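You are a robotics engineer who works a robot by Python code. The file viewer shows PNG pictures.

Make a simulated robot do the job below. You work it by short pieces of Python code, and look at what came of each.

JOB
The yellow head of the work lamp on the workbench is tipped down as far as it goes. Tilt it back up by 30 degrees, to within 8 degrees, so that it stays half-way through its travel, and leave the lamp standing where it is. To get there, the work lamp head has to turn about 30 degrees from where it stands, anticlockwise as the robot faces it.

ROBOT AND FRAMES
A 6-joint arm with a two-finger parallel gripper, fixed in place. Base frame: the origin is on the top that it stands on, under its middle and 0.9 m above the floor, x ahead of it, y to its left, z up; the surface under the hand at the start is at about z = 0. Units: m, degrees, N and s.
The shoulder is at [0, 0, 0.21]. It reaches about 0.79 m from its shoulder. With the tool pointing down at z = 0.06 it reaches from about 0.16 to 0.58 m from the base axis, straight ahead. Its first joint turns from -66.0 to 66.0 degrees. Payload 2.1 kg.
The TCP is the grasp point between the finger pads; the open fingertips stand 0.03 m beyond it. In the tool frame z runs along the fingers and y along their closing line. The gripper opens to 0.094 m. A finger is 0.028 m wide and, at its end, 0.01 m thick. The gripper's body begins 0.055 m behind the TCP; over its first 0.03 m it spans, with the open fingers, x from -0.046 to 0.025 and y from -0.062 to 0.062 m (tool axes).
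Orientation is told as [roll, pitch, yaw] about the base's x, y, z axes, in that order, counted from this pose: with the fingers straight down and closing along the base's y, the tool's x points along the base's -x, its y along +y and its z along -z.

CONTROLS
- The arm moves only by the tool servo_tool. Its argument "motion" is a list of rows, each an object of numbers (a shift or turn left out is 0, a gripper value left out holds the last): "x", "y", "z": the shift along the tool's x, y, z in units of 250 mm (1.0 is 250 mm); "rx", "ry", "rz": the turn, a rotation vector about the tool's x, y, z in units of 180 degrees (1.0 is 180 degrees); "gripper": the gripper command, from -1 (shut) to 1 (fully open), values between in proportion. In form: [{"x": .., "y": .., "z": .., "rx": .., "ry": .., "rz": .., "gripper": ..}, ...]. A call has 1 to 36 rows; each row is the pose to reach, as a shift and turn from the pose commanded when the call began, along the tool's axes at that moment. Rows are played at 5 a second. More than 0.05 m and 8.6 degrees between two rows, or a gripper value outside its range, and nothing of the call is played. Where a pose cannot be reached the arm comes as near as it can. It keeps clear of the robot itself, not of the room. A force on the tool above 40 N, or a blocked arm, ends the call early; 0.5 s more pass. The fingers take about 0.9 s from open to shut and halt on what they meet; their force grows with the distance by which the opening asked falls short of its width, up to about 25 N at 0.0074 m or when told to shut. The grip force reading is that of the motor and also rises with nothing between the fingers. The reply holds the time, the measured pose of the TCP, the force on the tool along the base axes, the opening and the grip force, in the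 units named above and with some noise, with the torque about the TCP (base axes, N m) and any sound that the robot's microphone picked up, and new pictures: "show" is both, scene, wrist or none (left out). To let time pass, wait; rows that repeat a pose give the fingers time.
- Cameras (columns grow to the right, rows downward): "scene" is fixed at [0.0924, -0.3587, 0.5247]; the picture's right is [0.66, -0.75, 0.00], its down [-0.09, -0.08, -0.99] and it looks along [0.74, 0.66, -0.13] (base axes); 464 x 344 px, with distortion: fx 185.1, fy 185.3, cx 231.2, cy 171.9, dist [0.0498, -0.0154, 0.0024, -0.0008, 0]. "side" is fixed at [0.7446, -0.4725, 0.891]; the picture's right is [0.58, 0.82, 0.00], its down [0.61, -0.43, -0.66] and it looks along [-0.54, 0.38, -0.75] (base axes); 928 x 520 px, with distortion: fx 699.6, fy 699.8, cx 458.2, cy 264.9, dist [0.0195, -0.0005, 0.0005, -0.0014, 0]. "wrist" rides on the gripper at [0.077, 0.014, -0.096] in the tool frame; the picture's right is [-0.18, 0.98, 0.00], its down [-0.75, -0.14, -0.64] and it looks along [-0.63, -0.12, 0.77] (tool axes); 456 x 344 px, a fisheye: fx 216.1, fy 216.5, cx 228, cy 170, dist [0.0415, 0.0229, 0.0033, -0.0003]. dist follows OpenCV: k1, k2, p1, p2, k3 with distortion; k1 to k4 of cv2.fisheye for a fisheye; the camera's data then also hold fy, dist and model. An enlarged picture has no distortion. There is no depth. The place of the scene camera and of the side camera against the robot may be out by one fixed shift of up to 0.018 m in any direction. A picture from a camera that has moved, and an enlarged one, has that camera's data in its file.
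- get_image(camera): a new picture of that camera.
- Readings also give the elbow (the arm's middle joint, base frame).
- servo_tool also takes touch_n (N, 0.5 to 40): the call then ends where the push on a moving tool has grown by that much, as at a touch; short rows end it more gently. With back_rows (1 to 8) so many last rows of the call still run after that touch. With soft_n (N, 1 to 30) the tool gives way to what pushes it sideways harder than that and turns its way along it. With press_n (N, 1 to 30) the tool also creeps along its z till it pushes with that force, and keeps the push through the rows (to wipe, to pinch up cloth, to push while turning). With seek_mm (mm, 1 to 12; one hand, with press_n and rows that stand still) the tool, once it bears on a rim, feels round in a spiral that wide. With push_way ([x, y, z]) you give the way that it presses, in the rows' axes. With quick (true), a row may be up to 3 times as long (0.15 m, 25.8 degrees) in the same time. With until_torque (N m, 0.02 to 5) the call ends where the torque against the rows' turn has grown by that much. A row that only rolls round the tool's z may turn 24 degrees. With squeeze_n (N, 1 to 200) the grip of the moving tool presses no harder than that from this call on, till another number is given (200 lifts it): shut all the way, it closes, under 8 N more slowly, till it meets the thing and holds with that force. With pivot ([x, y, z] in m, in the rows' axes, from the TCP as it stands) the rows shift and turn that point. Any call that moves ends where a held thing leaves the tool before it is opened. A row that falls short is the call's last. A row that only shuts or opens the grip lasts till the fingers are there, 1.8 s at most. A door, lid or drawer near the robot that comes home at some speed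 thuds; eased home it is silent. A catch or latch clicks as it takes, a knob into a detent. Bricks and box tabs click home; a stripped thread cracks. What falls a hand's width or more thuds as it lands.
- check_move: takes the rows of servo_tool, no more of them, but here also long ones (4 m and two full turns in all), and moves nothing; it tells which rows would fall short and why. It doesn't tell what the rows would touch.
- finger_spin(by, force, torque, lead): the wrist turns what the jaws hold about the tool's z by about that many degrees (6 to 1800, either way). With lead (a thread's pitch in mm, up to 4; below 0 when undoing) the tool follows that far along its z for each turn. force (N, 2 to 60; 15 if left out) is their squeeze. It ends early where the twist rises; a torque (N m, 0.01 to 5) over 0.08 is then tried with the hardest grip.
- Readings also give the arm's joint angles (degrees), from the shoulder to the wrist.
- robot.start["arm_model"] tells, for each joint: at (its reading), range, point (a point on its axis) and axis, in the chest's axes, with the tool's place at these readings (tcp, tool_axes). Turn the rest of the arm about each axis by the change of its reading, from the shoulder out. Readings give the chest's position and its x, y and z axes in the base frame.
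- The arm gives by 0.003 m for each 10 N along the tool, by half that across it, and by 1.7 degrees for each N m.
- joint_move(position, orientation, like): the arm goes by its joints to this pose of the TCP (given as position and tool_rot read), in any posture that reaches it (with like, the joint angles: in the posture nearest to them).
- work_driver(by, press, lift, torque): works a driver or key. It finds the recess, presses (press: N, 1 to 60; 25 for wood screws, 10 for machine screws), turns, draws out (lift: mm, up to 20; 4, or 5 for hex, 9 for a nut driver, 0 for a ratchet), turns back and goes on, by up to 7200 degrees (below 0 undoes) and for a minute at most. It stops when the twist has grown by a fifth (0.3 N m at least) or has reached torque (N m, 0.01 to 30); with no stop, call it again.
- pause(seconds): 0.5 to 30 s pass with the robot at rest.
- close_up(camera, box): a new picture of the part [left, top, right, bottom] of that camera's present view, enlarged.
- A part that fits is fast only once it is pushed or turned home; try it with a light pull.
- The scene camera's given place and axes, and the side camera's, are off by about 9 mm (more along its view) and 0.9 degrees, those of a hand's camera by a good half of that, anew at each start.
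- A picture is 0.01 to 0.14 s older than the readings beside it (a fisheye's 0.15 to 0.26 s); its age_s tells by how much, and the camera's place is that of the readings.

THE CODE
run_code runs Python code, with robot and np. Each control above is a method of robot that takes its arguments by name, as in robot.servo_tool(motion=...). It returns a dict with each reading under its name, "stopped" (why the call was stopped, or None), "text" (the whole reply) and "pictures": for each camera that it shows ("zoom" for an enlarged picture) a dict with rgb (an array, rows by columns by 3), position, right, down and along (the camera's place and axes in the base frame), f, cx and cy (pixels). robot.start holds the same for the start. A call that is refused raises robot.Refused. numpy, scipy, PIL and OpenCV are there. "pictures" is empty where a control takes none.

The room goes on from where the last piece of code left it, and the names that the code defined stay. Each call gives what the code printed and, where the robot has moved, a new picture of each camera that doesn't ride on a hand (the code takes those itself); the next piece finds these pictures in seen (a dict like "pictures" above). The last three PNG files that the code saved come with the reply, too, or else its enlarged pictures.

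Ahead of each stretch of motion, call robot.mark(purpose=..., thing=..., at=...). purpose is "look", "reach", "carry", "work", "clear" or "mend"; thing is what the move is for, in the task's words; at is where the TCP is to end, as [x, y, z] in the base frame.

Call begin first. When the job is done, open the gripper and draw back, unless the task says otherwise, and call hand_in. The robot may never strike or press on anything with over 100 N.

Request:
begin()

```text
The code runs in /workdir/runs/start0.
clock: 0.0
position: [0.1755, -0.2209, 0.4659]
tool_rot: [0.0, 0.0, 0.0]
wrist_force: [0.0, 0.0, 0.0]
wrist_torque: [0.02, -0.01, -0.04]
width: 0.094
grasp_force: 0.1
joint angles: [51.5, 8.8, 0.0, 35.0, 0.0, 90.0, -51.6]
elbow: [0.0236, -0.029, 0.4558]
chest position: [0.0, 0.0011, 0.2106]
chest axes: [[1.0, 0.0004, 0.0], [-0.0004, 1.0, 0.0], [0.0, 0.0, 1.0]]
at 0 s; pictures: scene, side
```

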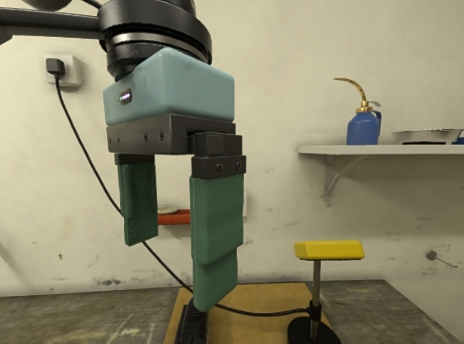

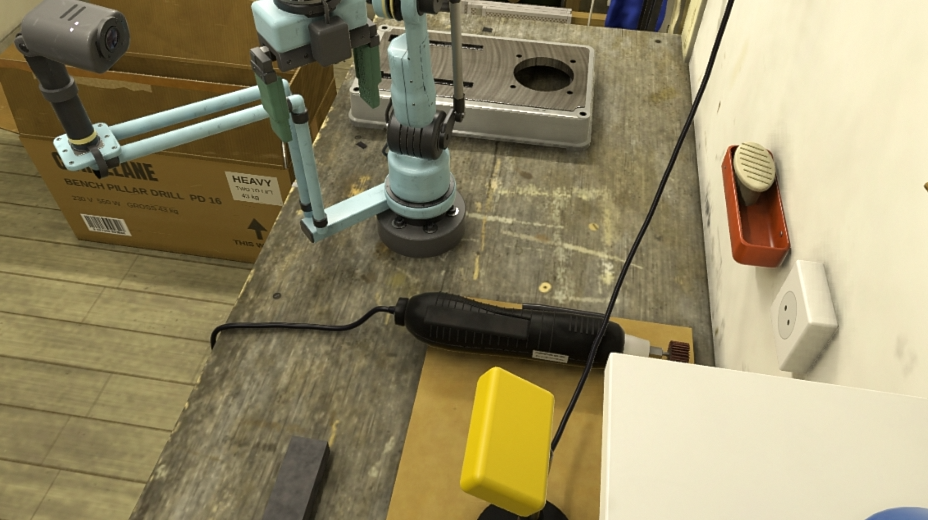

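```python
print(robot.start['text'])
print(robot.start['arm_model'])
from PIL import Image
a=robot.close_up(camera='scene',box=[270,220,390,344]); 
print(a['text'])
za=a['pictures']['zoom']; print({k:v for k,v in za.items() if k!='rgb'}, za['rgb'].shape)
Image.fromarray(za['rgb']).save('a.png')
b=robot.close_up(camera='side',box=[420,340,640,520]); 
zb=b['pictures']['zoom']; print({k:v for k,v in zb.items() if k!='rgb'}, zb['rgb'].shape)
Image.fromarray(zb['rgb']).save('b.png')
c=robot.get_image(camera='wrist')
zc=c['pictures']['wrist']; print({k:v for k,v in zc.items() if k!='rgb'}, zc['rgb'].shape)
Image.fromarray(zc['rgb']).save('c.png')
```

```text
clock: 0.0
position: [0.1755, -0.2209, 0.4659]
tool_rot: [0.0, 0.0, 0.0]
wrist_force: [0.0, 0.0, 0.0]
wrist_torque: [0.02, -0.01, -0.04]
width: 0.094
grasp_force: 0.1
joint angles: [51.5, 8.8, 0.0, 35.0, 0.0, 90.0, -51.6]
elbow: [0.0236, -0.029, 0.4558]
chest position: [0.0, 0.0011, 0.2106]
chest axes: [[1.0, 0.0004, 0.0], [-0.0004, 1.0, 0.0], [0.0, 0.0, 1.0]]
{'at': [51.54, 8.84, 0.0, 35.01, 0.0, 90.0, -51.57], 'range': [[-64.0, 64.0], [-52.0, 84.0], [0.0, 0.0], [28.0, 167.0], [-164.0, 164.0], [-115.0, 115.0], [-172.0, 172.0]], 'point': [[0.0, 0.0, -0.11], [0.0, 0.0, 0.0], [0.0072, -0.009, 0.0741], [0.0239, -0.0301, 0.247], [0.1131, -0.1424, 0.4518], [0.1753, -0.2207, 0.4518], [0.1753, -0.2207, 0.3908]], 'axis': [[0.0, 0.0, -1.0], [0.0, 0.0, 0.0], [0.0, 0.0, 0.0], [0.0, 0.0, 0.0], [0.6219, -0.7831, 0.0], [0.7831, 0.6219, -0.0001], [0.0, -0.0001, -1.0]], 'slides': [False, False, False, False, False, False, False], 'tcp': [0.1753, -0.2207, 0.2558], 'tool_axes': [[-1.0, -0.0004, 0.0], [-0.0004, 1.0, -0.0001], [0.0, -0.0001, -1.0]]}
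2.92 times; it has an f, cx and cy of its own
{'position': array([ 0.0924, -0.3587,  0.5247]), 'right': array([ 0.6612, -0.7502,  0.    ]), 'down': array([-0.0942, -0.083 , -0.9921]), 'along': array([ 0.7443,  0.6559, -0.1255]), 'f': 539.6, 'cx': -48.0, 'cy': -135.3, 'age_s': 0.023} (348, 464, 3)
{'position': array([ 0.7446, -0.4725,  0.891 ]), 'right': array([0.5775, 0.8164, 0.    ]), 'down': array([ 0.6118, -0.4329, -0.662 ]), 'along': array([-0.5405,  0.3824, -0.7495]), 'f': 2022.4, 'cx': 256.5, 'cy': -216.7, 'age_s': 0.105} (518, 928, 3)
{'position': array([ 0.0994, -0.2063,  0.5625]), 'right': array([1.834e-01, 9.831e-01, 3.000e-04]), 'down': array([ 0.7541, -0.1408,  0.6415]), 'along': array([ 0.6307, -0.1175, -0.7671]), 'f': 216.1, 'cx': 228.0, 'cy': 170.0, 'fy': 216.5, 'dist': array([ 0.0415,  0.0229,  0.0033, -0.0003]), 'model': 'fisheye', 'age_s': 0.236} (344, 456, 3)
at 0 s; pictures: a.png, b.png, c.png
```

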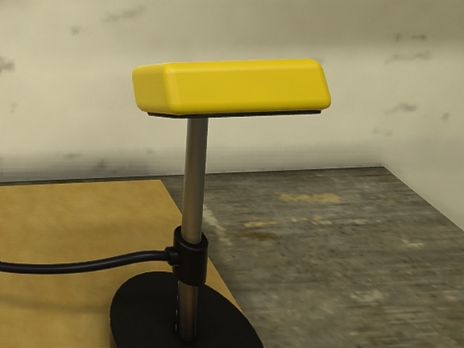

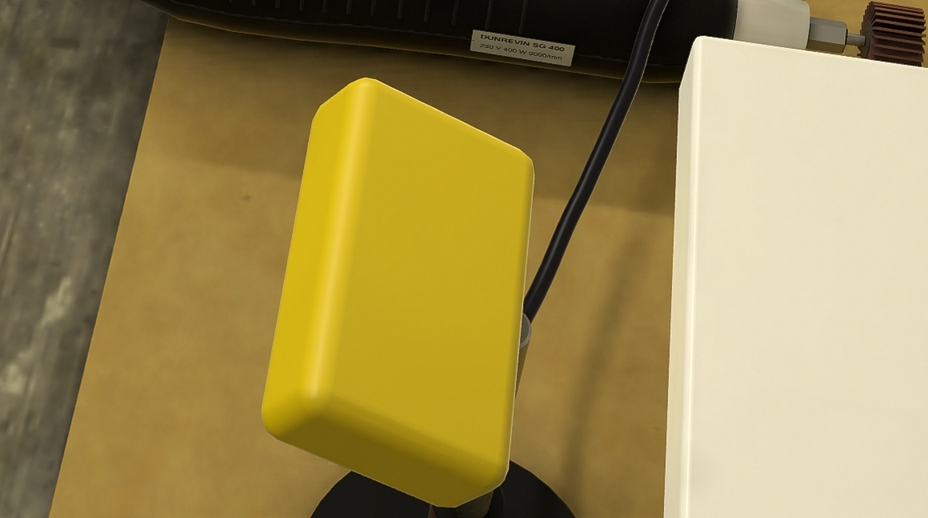

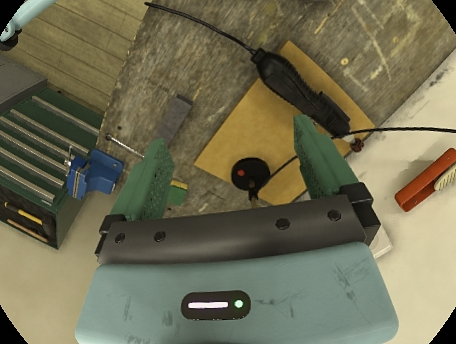

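```python
def zoom(cam,box,name):
    a=robot.close_up(camera=cam,box=box)
    z=a['pictures']['zoom']; print(a['text'],{k:v for k,v in z.items() if k!='rgb'}, z['rgb'].shape)
    im=Image.fromarray(z['rgb'])
    if im.size[0]<600: im=im.resize((im.size[0]*2,im.size[1]*2),Image.LANCZOS)
    im.save(name)
    return z
z1=zoom('scene',[288,222,368,282],'a.png')
z2=zoom('wrist',[200,130,320,220],'b.png')
z3=zoom('scene',[270,280,360,344],'c.png')
```

```text
5.90 times; it has an f, cx and cy of its own {'position': array([ 0.0924, -0.3587,  0.5247]), 'right': array([ 0.6612, -0.7502,  0.    ]), 'down': array([-0.0942, -0.083 , -0.9921]), 'along': array([ 0.7443,  0.6559, -0.1255]), 'f': 1092.9, 'cx': -327.2, 'cy': -287.4, 'age_s': 0.023} (348, 464, 3)
3.58 times; it has an f, cx and cy of its own {'position': array([ 0.0994, -0.2063,  0.5625]), 'right': array([1.834e-01, 9.831e-01, 3.000e-04]), 'down': array([ 0.7541, -0.1408,  0.6415]), 'along': array([ 0.6307, -0.1175, -0.7671]), 'f': 774.7, 'cx': 102.1, 'cy': 208.1, 'age_s': 0.236} (456, 456, 3)
5.30 times; it has an f, cx and cy of its own {'position': array([ 0.0924, -0.3587,  0.5247]), 'right': array([ 0.6612, -0.7502,  0.    ]), 'down': array([-0.0942, -0.083 , -0.9921]), 'along': array([ 0.7443,  0.6559, -0.1255]), 'f': 981.6, 'cx': -199.4, 'cy': -542.5, 'age_s': 0.023} (348, 464, 3)
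at 0 s; pictures: a.png, b.png, c.png
```

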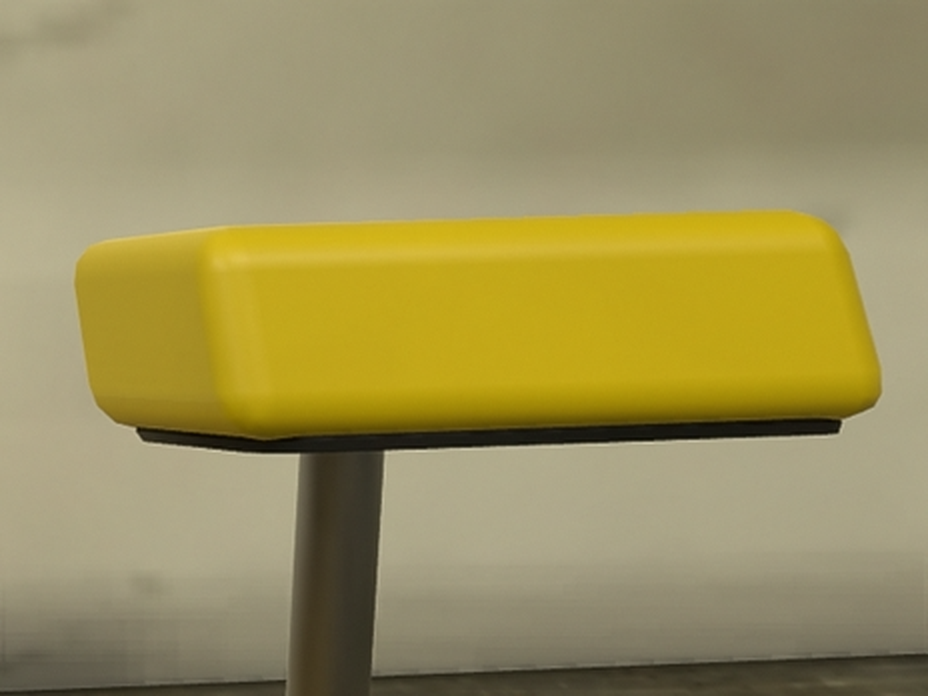

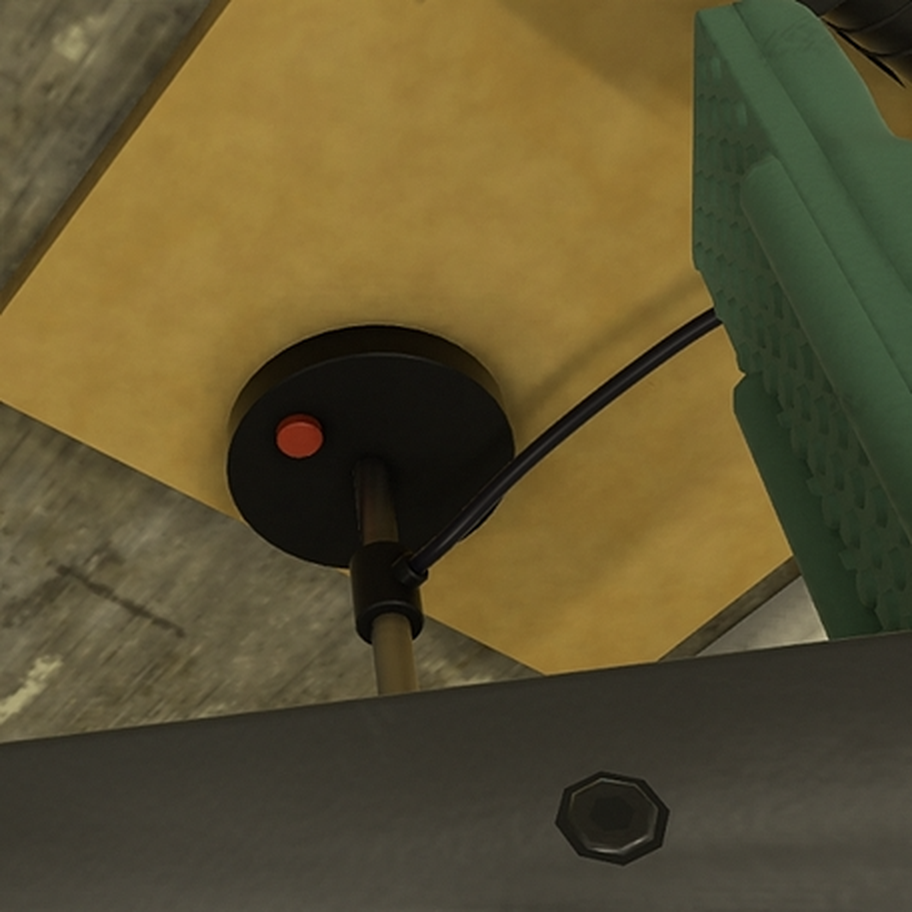

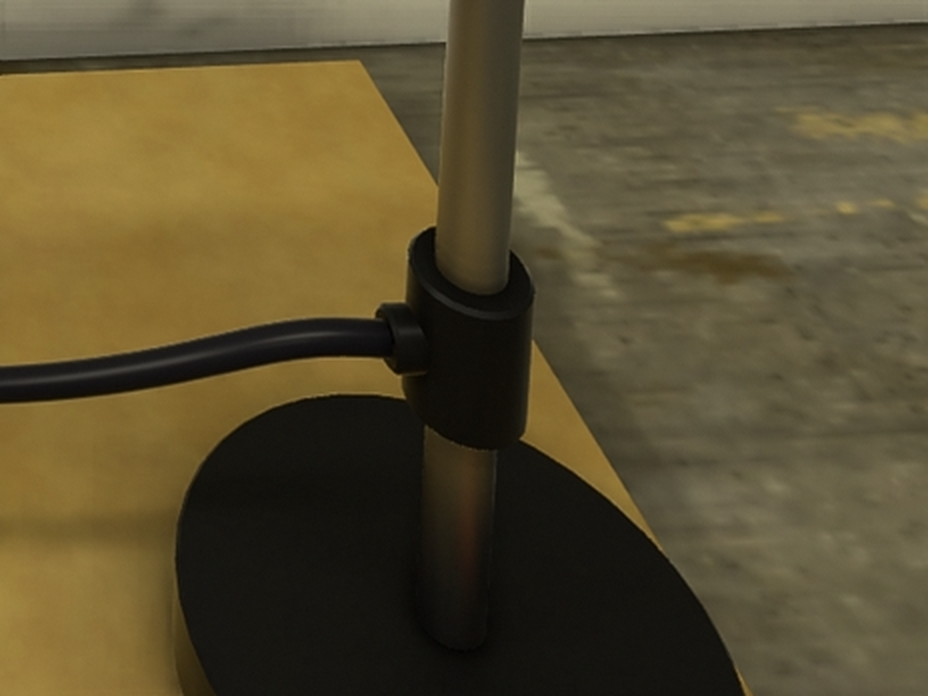

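```python
z4=zoom('side',[500,410,620,500],'a.png')
z5=zoom('side',[430,355,600,520],'b.png')
def ray(z,u,v):
    d=z['right']*(u-z['cx'])/z['f']+z['down']*(v-z['cy'])/z['f']+z['along']
    return np.array(z['position']),d/np.linalg.norm(d)
def tri(*rs):
    A=np.zeros((3,3));b=np.zeros(3)
    for p,d in rs:
        M=np.eye(3)-np.outer(d,d);A+=M;b+=M@p
    x=np.linalg.solve(A,b)
    return x,[np.linalg.norm(np.cross(x-p,d)) for p,d in rs]
def proj(z,P):
    P=np.atleast_2d(P)-z['position']
    w=P@z['along']
    return np.stack([z['cx']+z['f']*(P@z['right'])/w,z['cy']+z['f']*(P@z['down'])/w],1)
print('head',tri(ray(za,232,86),ray(zb,400,290)))
print('post foot',tri(ray(z3,452/2,622/2),ray(z2,371/2,470/2)))
print('collar top',tri(ray(z3,472/2,270/2),ray(z2,391/2,622/2)))
print('gland',tri(ray(z3,392/2,337/2),ray(z2,413/2,567/2)))
```

```text
5.79 times; it has an f, cx and cy of its own {'position': array([ 0.7446, -0.4725,  0.891 ]), 'right': array([0.5775, 0.8164, 0.    ]), 'down': array([ 0.6118, -0.4329, -0.662 ]), 'along': array([-0.5405,  0.3824, -0.7495]), 'f': 4048.6, 'cx': -124.7, 'cy': -838.3, 'age_s': 0.105} (518, 928, 3)
3.16 times; it has an f, cx and cy of its own {'position': array([ 0.7446, -0.4725,  0.891 ]), 'right': array([0.5775, 0.8164, 0.    ]), 'down': array([ 0.6118, -0.4329, -0.662 ]), 'along': array([-0.5405,  0.3824, -0.7495]), 'f': 2207.6, 'cx': 284.8, 'cy': -284.0, 'age_s': 0.105} (518, 928, 3)
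head (array([ 0.52361775, -0.26185863,  0.30623504]), [np.float64(0.001286254930221862), np.float64(0.0012862549302216845)])
post foot (array([ 0.61367522, -0.2183029 , -0.01095219]), [np.float64(0.0049995566315161975), np.float64(0.004999556631516247)])
collar top (array([ 0.6108165 , -0.2178942 ,  0.09603632]), [np.float64(0.0025242410420150446), np.float64(0.0025242410420149683)])
gland (array([ 0.59025617, -0.20488027,  0.08327143]), [np.float64(0.0033971774366344763), np.float64(0.003397177436634517)])
at 0 s; pictures: a.png, b.png
```

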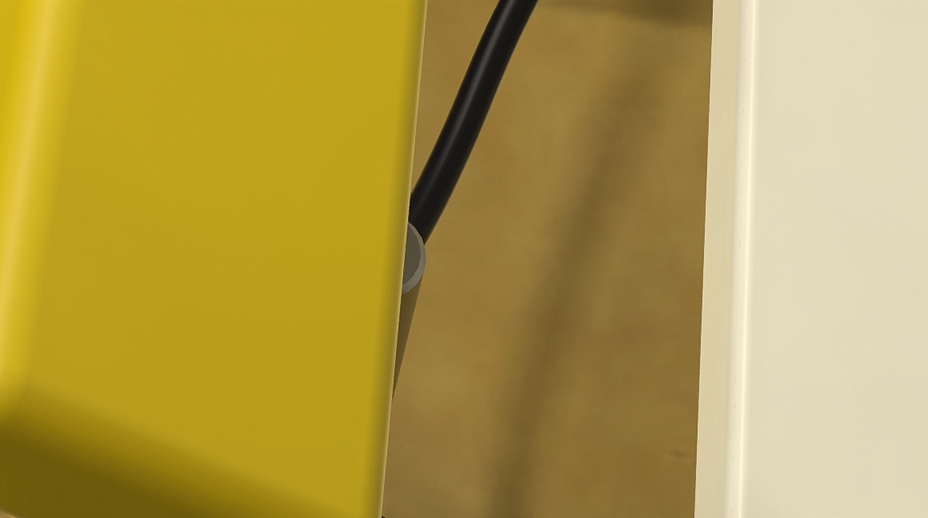

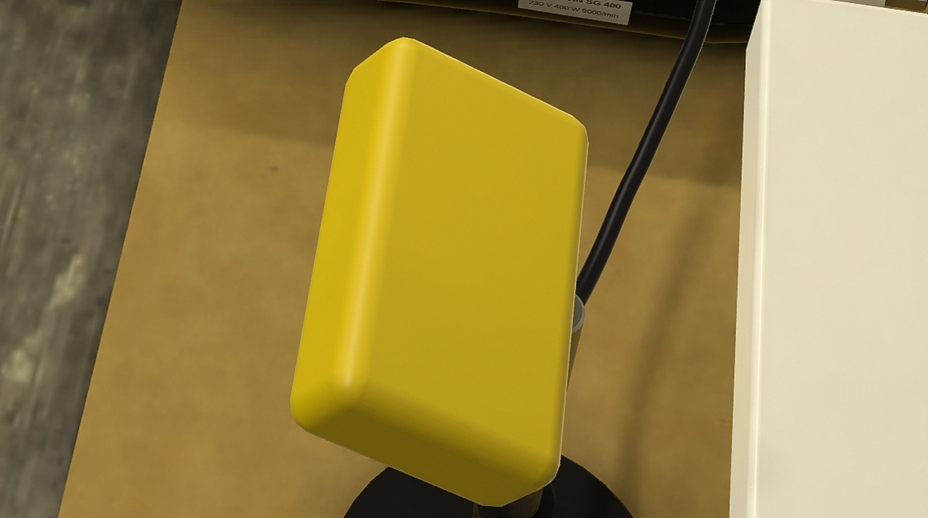

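```python
import cv2
from scipy.optimize import least_squares
from scipy.spatial.transform import Rotation as Rot
from scipy.spatial import ConvexHull
def ymask(z,smin=185):
    hsv=cv2.cvtColor(z['rgb'],cv2.COLOR_RGB2HSV)
    m=((hsv[...,0]>20)&(hsv[...,0]<35)&(hsv[...,1]>smin)&(hsv[...,2]>60)).astype(np.uint8)
    m=cv2.morphologyEx(m,cv2.MORPH_OPEN,np.ones((3,3)))
    n,l,st,_=cv2.connectedComponentsWithStats(m)
    big=[k for k in range(1,n) if st[k,4]>0.05*st[1:,4].max()]
    pts=np.argwhere(np.isin(l,big))[:,::-1].astype(np.int32)
    h=cv2.convexHull(pts)
    mm=np.zeros_like(m); cv2.fillConvexPoly(mm,h,1)
    c=cv2.findContours(mm,cv2.RETR_EXTERNAL,cv2.CHAIN_APPROX_NONE)[0][0][:,0,:]
    return mm,c.astype(float)
m1,c1=ymask(z1,150); m5,c5=ymask(z5,195)
for z,c,n in((z1,c1,'a.png'),(z5,c5,'b.png')):
    im=z['rgb'].copy()
    for p in c: im[int(p[1]),int(p[0])]=(255,0,0)
    Image.fromarray(im).save(n)
# post top in side and post line in scene
def plane_hit(r,p0,n):
    p,d=r; return p+d*((p0-p)@n)/(d@n)
p,d1=ray(za,198,122);_,d2=ray(za,187,335)
n=np.cross(d1,d2); n/=np.linalg.norm(n); print(n)
print('post top',plane_hit(ray(z4,385,255),p,n))
print('post foot z=.02',plane_hit(ray(z3,452/2,622/2),np.array([0,0,0.02]),np.array([0,0,1.])),plane_hit(ray(z2,371/2,470/2),np.array([0,0,0.02]),np.array([0,0,1.])))
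```

```text
[-0.2688772   0.96313972 -0.00818113]
post top [ 0.54820275 -0.23346117  0.28848834]
post foot z=.02 [ 0.57708342 -0.22660938  0.02      ] [ 0.59224979 -0.21835763  0.02      ]
at 0 s; pictures: a.png, b.png
```

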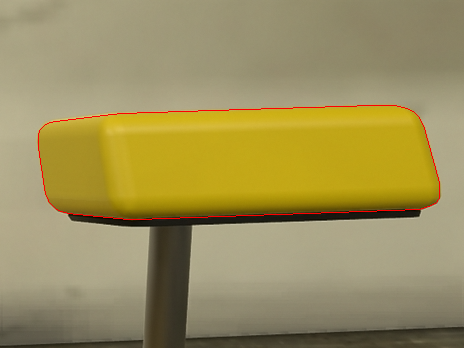

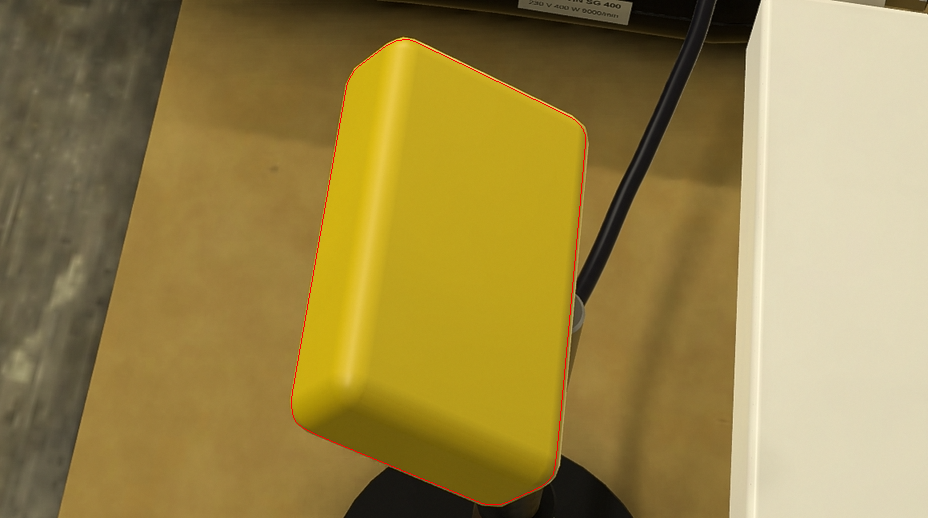

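```python
import itertools
S8=np.array(list(itertools.product([-1,1],repeat=3)),float)
def tangents(z,c,N=120,grow=0.5):
    out=[]
    for a in np.linspace(0,2*np.pi,N,endpoint=False):
        n=np.array([np.cos(a),np.sin(a)]); h=(c@n).max()+grow
        p=n*h; t=np.array([-n[1],n[0]]); s=c[(c@n).argmax()]@t
        _,d1=ray(z,*(p+t*(s-50)));_,d2=ray(z,*(p+t*(s+50)))
        nn=np.cross(d1,d2);nn/=np.linalg.norm(nn)
        _,dc=ray(z,*c.mean(0))
        if nn@dc>0: nn=-nn
        out.append(nn)
    return np.array(z['position']),np.array(out)
def supp(C,R,h,r,T):
    p,N=T
    return N@(C-p)+np.abs(N@R)@(h-r)+r
T1=tangents(z1,c1);T5=tangents(z5,c5,grow=1.0)
def res(x):
    R=Rot.from_euler('ZYX',x[3:6],degrees=True).as_matrix()
    return np.concatenate([supp(x[:3],R,x[6:9],x[9],T1),supp(x[:3]+x[10:13],R,x[6:9],x[9],T5),x[10:13]*0.1])*1000
sol=[]
for yaw in (-135,-120,-150,-45):
  for pit in (-30,0,30):
    s=least_squares(res,[.523,-.262,.306,yaw,pit,0,.03,.055,.018,.006,0,0,0],x_scale=[.01]*3+[10]*3+[.01]*7)
    sol.append((s.cost,s.x))
sol.sort(key=lambda t:t[0])
np.set_printoptions(precision=4,suppress=True,linewidth=170)
for c_,x in sol: print(round(c_,2),x)
x0=sol[0][1]
def drawbox(z,C,R,h,name,extra=[]):
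    im=z['rgb'].copy(); k=1
    if im.shape[1]<600: im=cv2.resize(im,None,fx=2,fy=2,interpolation=cv2.INTER_CUBIC);k=2
    P=(proj(z,C+(S8*h)@R.T)+.5)*k-.5
    for i in range(8):
        for j in range(i):
            if np.abs(S8[i]-S8[j]).sum()==2: cv2.line(im,tuple(map(int,P[i])),tuple(map(int,P[j])),(255,0,0),1)
    for e in extra:
        q=(proj(z,e)[0]+.5)*k-.5; cv2.circle(im,tuple(map(int,q)),3,(0,255,255),1)
    Image.fromarray(im).save(name)
R0=Rot.from_euler('ZYX',x0[3:6],degrees=True).as_matrix();print(R0)
drawbox(z1,x0[:3],R0,x0[6:9],'a.png');drawbox(z5,x0[:3]+x0[10:],R0,x0[6:9],'b.png')
```

```text
1.86 [  0.519   -0.2587   0.306  -45.0092   0.1056 -30.1526   0.0592   0.0369   0.0171   0.0081   0.0026   0.0015  -0.0032]
1.86 [  0.519   -0.2587   0.306  -45.0092   0.1056 -30.1526   0.0592   0.0369   0.0171   0.0081   0.0026   0.0015  -0.0032]
1.86 [   0.519    -0.2587    0.306  -134.9479  -30.1526   -0.1222    0.0369    0.0592    0.0171    0.0081    0.0026    0.0015   -0.0032]
1.86 [   0.519    -0.2587    0.306  -134.9479  -30.1526   -0.1222    0.0369    0.0592    0.0171    0.0081    0.0026    0.0015   -0.0032]
1.86 [   0.519    -0.2587    0.306  -134.9479  -30.1526   -0.1222    0.0369    0.0592    0.0171    0.0081    0.0026    0.0015   -0.0032]
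1.86 [   0.519    -0.2587    0.306  -134.9479  -30.1526   -0.1222    0.0369    0.0592    0.0171    0.0081    0.0026    0.0015   -0.0032]
1.86 [   0.519    -0.2587    0.306  -135.191    59.8472   -0.2103    0.0171    0.0592    0.0369    0.0081    0.0026    0.0015   -0.0032]
1.86 [   0.519    -0.2587    0.306  -134.9479  -30.1526   -0.1222    0.0369    0.0592    0.0171    0.0081    0.0026    0.0015   -0.0032]
1.86 [  0.519   -0.2587   0.306  -45.0092   0.1056 -30.1526   0.0592   0.0369   0.0171   0.0081   0.0026   0.0015  -0.0032]
1.86 [   0.519    -0.2587    0.306  -134.9479  -30.1526   -0.1222    0.0369    0.0592    0.0171    0.0081    0.0026    0.0015   -0.0032]
1.86 [   0.519    -0.2587    0.306  -134.9479  -30.1526   -0.1222    0.0369    0.0592    0.0171    0.0081    0.0026    0.0015   -0.0032]
1.86 [   0.519    -0.2587    0.306  -134.9479  -30.1526   -0.1222    0.0369    0.0592    0.0171    0.0081    0.0026    0.0015   -0.0032]
[[ 0.707   0.6109  0.3564]
 [-0.7072  0.612   0.354 ]
 [-0.0018 -0.5023  0.8647]]
at 0 s; pictures: a.png, b.png
```

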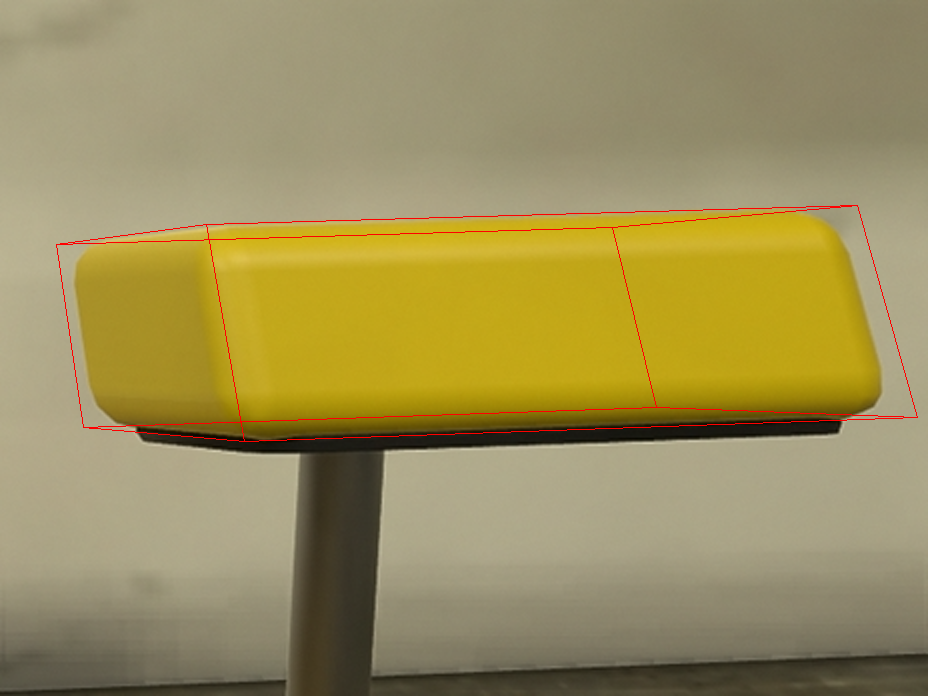

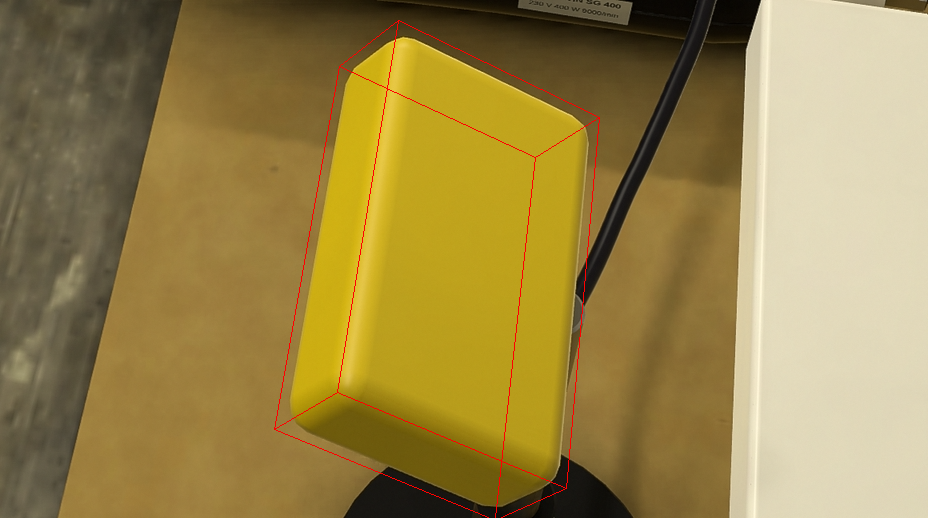

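```python
sc=robot.start['pictures']['scene']; sd=robot.start['pictures']['side']
print({k:v for k,v in sc.items() if k!='rgb'})
def rayd(z,u,v):
    K=np.array([[z['f'],0,z['cx']],[0,z.get('fy',z['f']),z['cy']],[0,0,1]])
    p=np.array([[[u,v]]],float)
    if z.get('model')=='fisheye': q=cv2.fisheye.undistortPoints(p,K,np.array(z['dist']))[0,0]
    else: q=cv2.undistortPoints(p,K,np.array(z.get('dist',np.zeros(5))))[0,0]
    d=z['right']*q[0]+z['down']*q[1]+z['along']
    return np.array(z['position']),d/np.linalg.norm(d)
poly=np.array([(310,310),(270,314),(215,305),(190,290),(145,243),(120,210),(80,140),(57,85)],float)
dense=np.concatenate([np.linspace(poly[i],poly[i+1],30) for i in range(len(poly)-1)])
for uv in [(553,445),(580,385),(610,310),(640,230),(680,140),(710,65),(730,0)]:
    best=min((tri(rayd(sd,*uv),rayd(sc,*q)) for q in dense),key=lambda t:t[1][0])
    print(uv,best[0],round(best[1][0],4))
print('shelf corner',tri(rayd(sd,610,353),rayd(sc,298,146)))
print('shelf corner b',tri(rayd(sd,610,353),rayd(sc,333,146)))
def Rtool(rpy): return Rot.from_euler('xyz',rpy,degrees=True).as_matrix()@np.diag([-1,1,-1.])
def rows_from(p0,Ra,poses,grip=None):
    rows=[]
    for i,(p,R) in enumerate(poses):
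        d=Ra.T@(p-p0)/0.25; rv=Rot.from_matrix(Ra.T@R).as_rotvec()/np.pi
        r=dict(x=d[0],y=d[1],z=d[2],rx=rv[0],ry=rv[1],rz=rv[2])
        r={k:float(v) for k,v in r.items()}
        if grip is not None: r['gripper']=float(grip[i] if hasattr(grip,'__len__') else grip)
        rows.append(r)
    return rows
C=x0[:3]+x0[10:]/2
ax=np.array([1,-1,0])/np.sqrt(2); back=np.array([1,1,0])/np.sqrt(2); up=np.array([0,0,1.])
mid=back*np.cos(np.radians(30))-up*np.sin(np.radians(30))
Rg=np.stack([np.cross(mid,ax),mid,ax],1)
p0=np.array(robot.start['position']);Rs=Rtool(robot.start['tool_rot'])
ppre=C-ax*(0.059+0.03+0.04)
rv=Rot.from_matrix(Rs.T@Rg).as_rotvec(); print(ppre,np.degrees(np.linalg.norm(rv)))
N=20
ctrl=ppre-ax*0.07+up*0.01
poses=[]
for i in range(1,N+1):
    t=i/N; s=0.5*t+0.5*(3*t*t-2*t**3)
    p=(1-s)**2*p0+2*s*(1-s)*ctrl+s*s*ppre
    R=Rs@Rot.from_rotvec(rv*s).as_matrix()
    poses.append((p,R)); print(p,'wrist',p-0.196*R[:,2],'cam',p+R@np.array([.077,.014,-.096]))
rows=rows_from(p0,Rs,poses,1)
print(robot.check_move(motion=rows)['text'])
```

```text
{'position': array([ 0.0924, -0.3587,  0.5247]), 'right': array([ 0.6612, -0.7502,  0.    ]), 'down': array([-0.0942, -0.083 , -0.9921]), 'along': array([ 0.7443,  0.6559, -0.1255]), 'f': 185.1, 'cx': 231.2, 'cy': 171.9, 'fy': 185.3, 'dist': array([ 0.0498, -0.0154,  0.0024, -0.0008,  0.    ]), 'model': 'radial', 'age_s': 0.023}
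(553, 445) [ 0.485  -0.1482  0.1083] 0.0006
(580, 385) [ 0.439  -0.0625  0.1032] 0.0009
(610, 310) [0.3826 0.0398 0.1284] 0.0004
(640, 230) [0.3409 0.1181 0.2024] 0.0012
(680, 140) [0.3012 0.2099 0.2904] 0.0005
(710, 65) [0.2741 0.2686 0.3701] 0.0007
(730, 0) [0.2533 0.3009 0.4422] 0.0003
shelf corner (array([ 0.5694, -0.2001,  0.5092]), [np.float64(0.03692609599234063), np.float64(0.03692609599234059)])
shelf corner b (array([ 0.5947, -0.2461,  0.5273]), [np.float64(0.00506639764451432), np.float64(0.00506639764451426)])
[ 0.4291 -0.1668  0.3043] 90.97620040160075
[ 0.1871 -0.2151  0.4573] wrist [ 0.1801 -0.2097  0.6531] cam [ 0.1068 -0.198   0.5501]
[ 0.201  -0.2083  0.4471] wrist [ 0.1854 -0.1962  0.6421] cam [ 0.1168 -0.1875  0.5356]
[ 0.2168 -0.2008  0.4355] wrist [ 0.1913 -0.1808  0.6288] cam [ 0.1284 -0.1759  0.5187]
[ 0.234  -0.1929  0.4231] wrist [ 0.1976 -0.1641  0.6135] cam [ 0.1412 -0.1636  0.4997]
[ 0.252  -0.1851  0.4102] wrist [ 0.204  -0.1466  0.5962] cam [ 0.1549 -0.1512  0.4792]
[ 0.2705 -0.1776  0.3971] wrist [ 0.2104 -0.1288  0.5772] cam [ 0.1694 -0.1392  0.4574]
[ 0.289  -0.1707  0.3843] wrist [ 0.2168 -0.1114  0.5565] cam [ 0.1844 -0.128   0.4349]
[ 0.3071 -0.1646  0.3719] wrist [ 0.2231 -0.0946  0.5346] cam [ 0.1996 -0.118   0.412 ]
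[ 0.3245 -0.1595  0.3603] wrist [ 0.2294 -0.0791  0.5117] cam [ 0.215  -0.1095  0.3892]
[ 0.341  -0.1555  0.3497] wrist [ 0.2356 -0.0652  0.4881] cam [ 0.2303 -0.1027  0.3669]
[ 0.3562 -0.1528  0.3402] wrist [ 0.2418 -0.0532  0.4643] cam [ 0.2453 -0.0978  0.3455]
[ 0.37   -0.1512  0.3319] wrist [ 0.248  -0.0432  0.4408] cam [ 0.2599 -0.0949  0.3254]
[ 0.3824 -0.1508  0.3248] wrist [ 0.2542 -0.0354  0.4178] cam [ 0.2739 -0.0938  0.3068]
[ 0.3933 -0.1514  0.3189] wrist [ 0.2603 -0.0298  0.3959] cam [ 0.2871 -0.0945  0.29  ]
[ 0.4026 -0.153   0.3142] wrist [ 0.2663 -0.0262  0.3755] cam [ 0.2994 -0.0967  0.2752]
[ 0.4105 -0.1552  0.3106] wrist [ 0.2721 -0.0244  0.3568] cam [ 0.3107 -0.1     0.2624]
[ 0.417 -0.158  0.308] wrist [ 0.2775 -0.0241  0.3401] cam [ 0.3207 -0.1042  0.2516]
[ 0.4221 -0.161   0.3062] wrist [ 0.2825 -0.0249  0.3258] cam [ 0.3295 -0.1088  0.2428]
[ 0.4262 -0.164   0.305 ] wrist [ 0.2869 -0.0264  0.3138] cam [ 0.3368 -0.1134  0.2358]
[ 0.4291 -0.1668  0.3043] wrist [ 0.2905 -0.0282  0.3043] cam [ 0.3426 -0.1175  0.2306]
every row is in reach
at 0 s; pictures: scene, side
```

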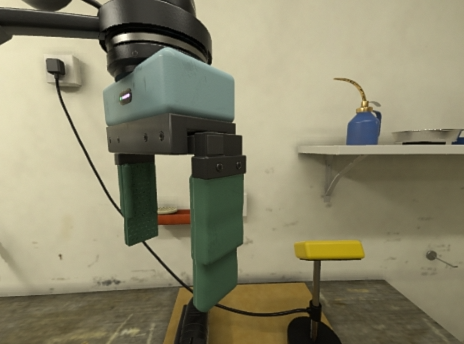

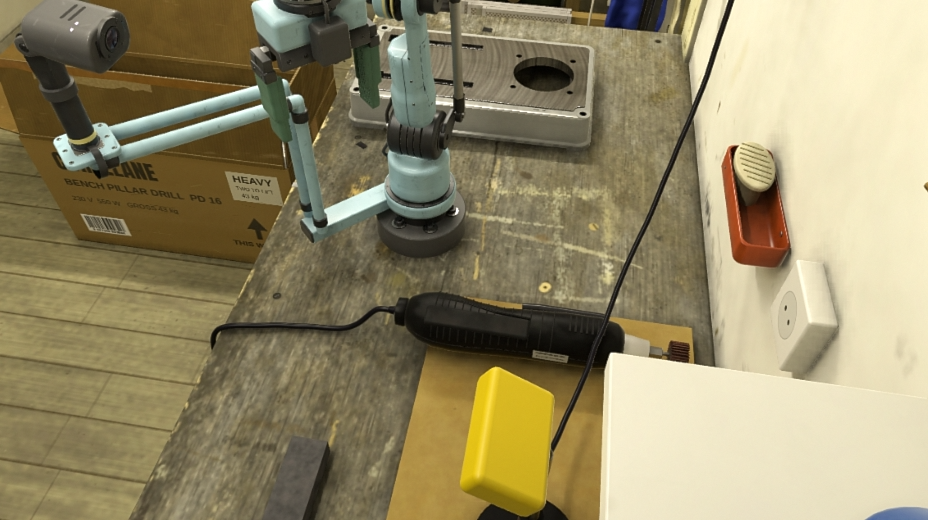

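```python
robot.mark(purpose='reach',thing='yellow head of the work lamp',at=[float(v) for v in ppre])
r=robot.servo_tool(motion=rows,show='wrist')
print(r['text'])
pc,Rc=ppre.copy(),Rg.copy()
w=robot.get_image(camera='wrist')['pictures']['wrist']
Image.fromarray(w['rgb']).resize((912,688),Image.LANCZOS).save('a.png')
print({k:v for k,v in w.items() if k!='rgb'})
```

```text
clock: 4.5
position: [0.4274, -0.1651, 0.3051]
tool_rot: [-89.7, -60.0, 44.6]
wrist_force: [0.2, -0.1, -0.3]
wrist_torque: [-0.01, -0.05, 0.01]
width: 0.094
grasp_force: 0.1
joint angles: [5.3, -1.2, 0.0, 128.2, -89.7, 39.8, 59.8]
elbow: [-0.0053, -0.0018, 0.4607]
joints allow a turn about the tool's z of: [110.0, -230.0]
chest position: [0.0, 0.0011, 0.2106]
chest axes: [[1.0, 0.0, 0.0], [0.0, 1.0, 0.0], [0.0, 0.0, 1.0]]
{'position': array([ 0.3425, -0.1161,  0.2316]), 'right': array([ 0.6682,  0.6653, -0.3329]), 'down': array([-0.2702,  0.6339,  0.7246]), 'along': array([ 0.6931, -0.3943,  0.6034]), 'f': 216.1, 'cx': 228.0, 'cy': 170.0, 'fy': 216.5, 'dist': array([ 0.0415,  0.0229,  0.0033, -0.0003]), 'model': 'fisheye', 'age_s': 0.227}
at 4 s; pictures: scene, side, a.png
```

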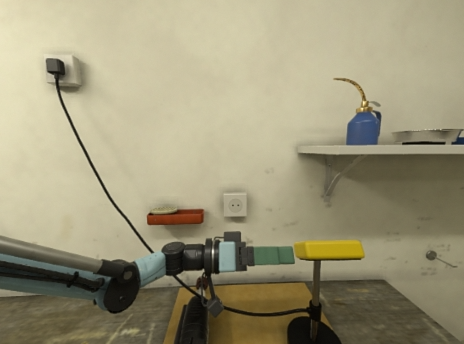

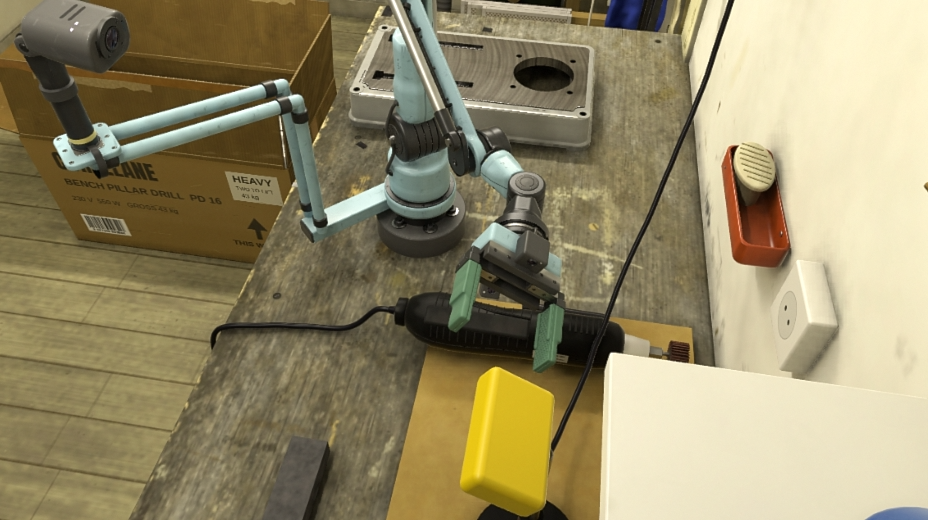

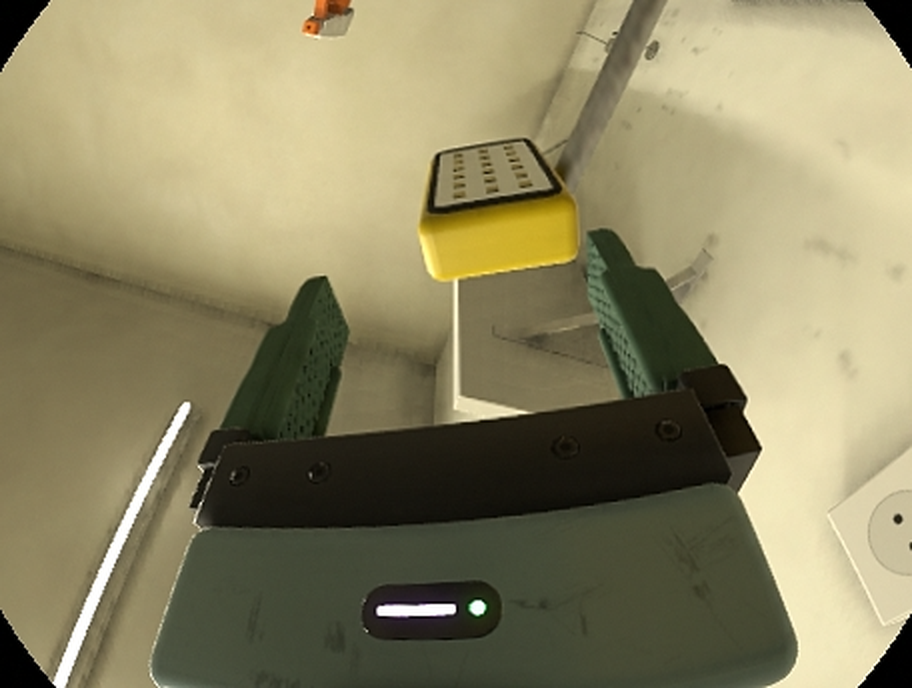

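```python
w1=zoom('wrist',[195,45,315,155],'a.png')
s1=zoom('side',[420,250,620,520],'b.png')
e1=zoom('scene',[240,215,370,295],'c.png')
```

```text
3.30 times; it has an f, cx and cy of its own {'position': array([ 0.3425, -0.1161,  0.2316]), 'right': array([ 0.6682,  0.6653, -0.3329]), 'down': array([-0.2702,  0.6339,  0.7246]), 'along': array([ 0.6931, -0.3943,  0.6034]), 'f': 713.2, 'cx': 121.4, 'cy': 492.6, 'age_s': 0.227} (456, 456, 3)
1.93 times; it has an f, cx and cy of its own {'position': array([ 0.7446, -0.4725,  0.891 ]), 'right': array([0.5775, 0.8164, 0.    ]), 'down': array([ 0.6118, -0.4329, -0.662 ]), 'along': array([-0.5405,  0.3824, -0.7495]), 'f': 1347.4, 'cx': 344.9, 'cy': 28.5, 'age_s': 0.063} (518, 928, 3)
3.65 times; it has an f, cx and cy of its own {'position': array([ 0.0923, -0.3587,  0.5247]), 'right': array([ 0.6609, -0.7505,  0.    ]), 'down': array([-0.0942, -0.083 , -0.9921]), 'along': array([ 0.7446,  0.6556, -0.1255]), 'f': 676.4, 'cx': -31.9, 'cy': -122.1, 'age_s': 0.015} (348, 464, 3)
at 4 s; pictures: a.png, b.png, c.png
```

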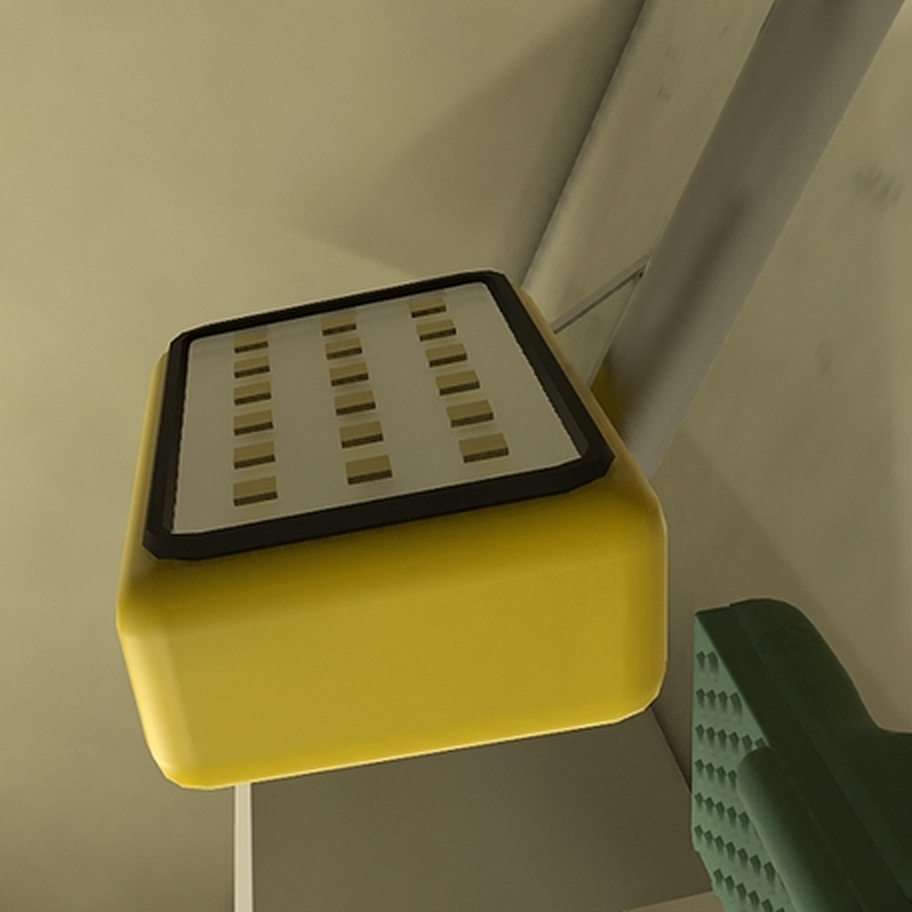

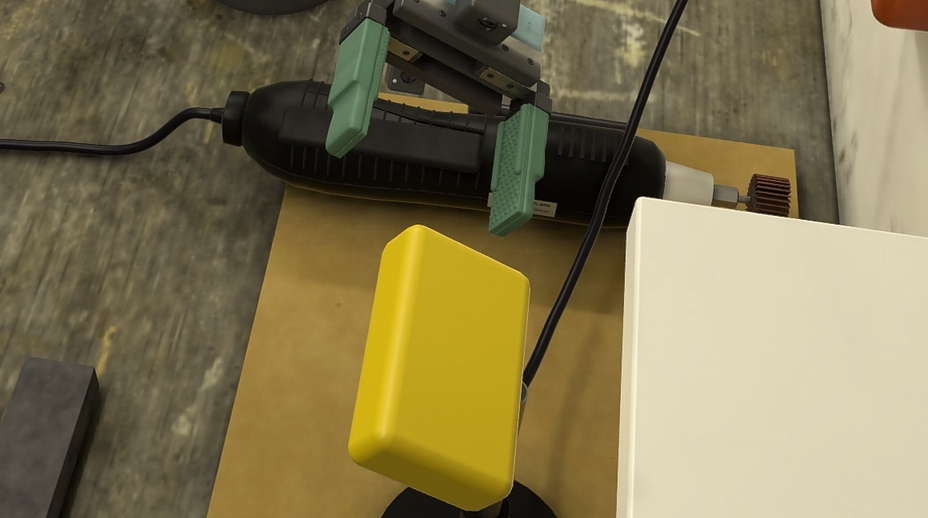

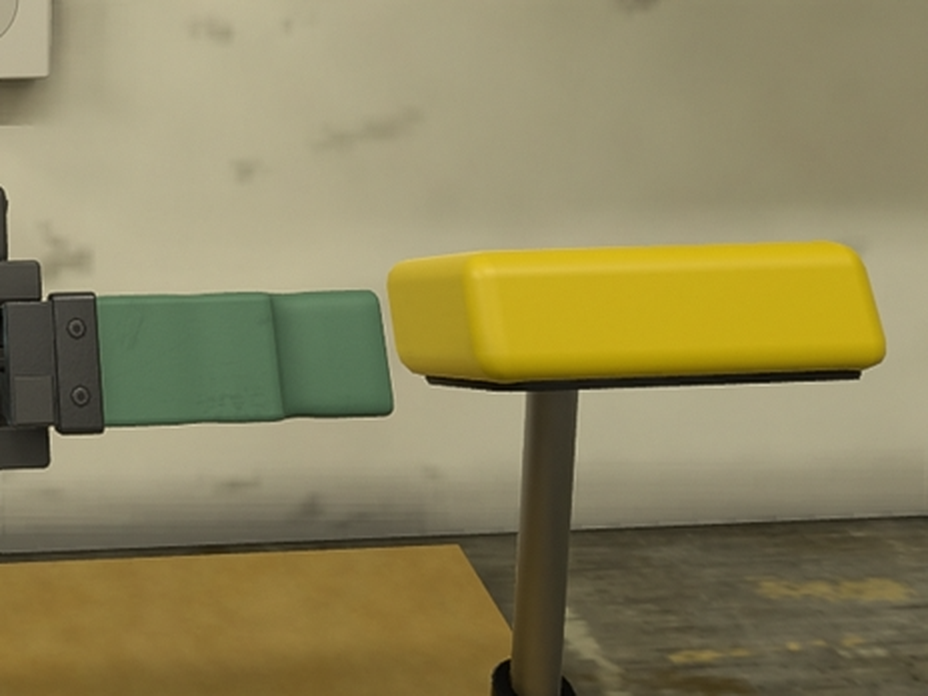

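```python
pm=np.array(r['position']);Rm=Rtool(r['tool_rot'])
def overlay_f(z,name,pm,Rm,half=0.047):
    im=z['rgb'].copy(); k=1
    if im.shape[1]<600: im=cv2.resize(im,None,fx=2,fy=2,interpolation=cv2.INTER_CUBIC);k=2
    for s in(-1,1):
        pts=np.array([[x,s*y,0.03] for x,y in((-.014,half),(.014,half),(.014,half+.01),(-.014,half+.01))])
        P=(proj(z,pm+pts@Rm.T)+.5)*k-.5; print(name,s,P.round(1).tolist())
        for q in P: cv2.circle(im,tuple(map(int,q.round())),2,(255,0,0),-1)
    Image.fromarray(im).save(name)
s2=robot.close_up(camera='side',box=[435,295,585,380])['pictures']['zoom']
w2=robot.close_up(camera='wrist',box=[140,70,330,210])['pictures']['zoom']
e2=robot.close_up(camera='scene',box=[245,228,322,286])['pictures']['zoom']
overlay_f(s2,'a.png',pm,Rm);overlay_f(w2,'b.png',pm,Rm);overlay_f(e2,'c.png',pm,Rm)
```

```text
a.png -1 [[331.0, 159.4], [242.4, 235.8], [191.0, 210.7], [278.4, 133.3]]
a.png 1 [[805.7, 395.7], [707.4, 463.0], [754.9, 486.2], [854.1, 419.8]]
b.png -1 [[166.9, 589.7], [102.7, 451.9], [42.5, 462.1], [112.9, 597.8]]
b.png 1 [[716.5, 507.5], [720.8, 346.9], [792.8, 334.7], [779.8, 498.0]]
c.png -1 [[500.0, 183.2], [525.2, 372.8], [547.0, 375.2], [520.5, 180.7]]
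c.png 1 [[347.9, 202.0], [364.5, 355.0], [351.0, 353.5], [335.0, 203.6]]
at 4 s; pictures: a.png, b.png, c.png
```

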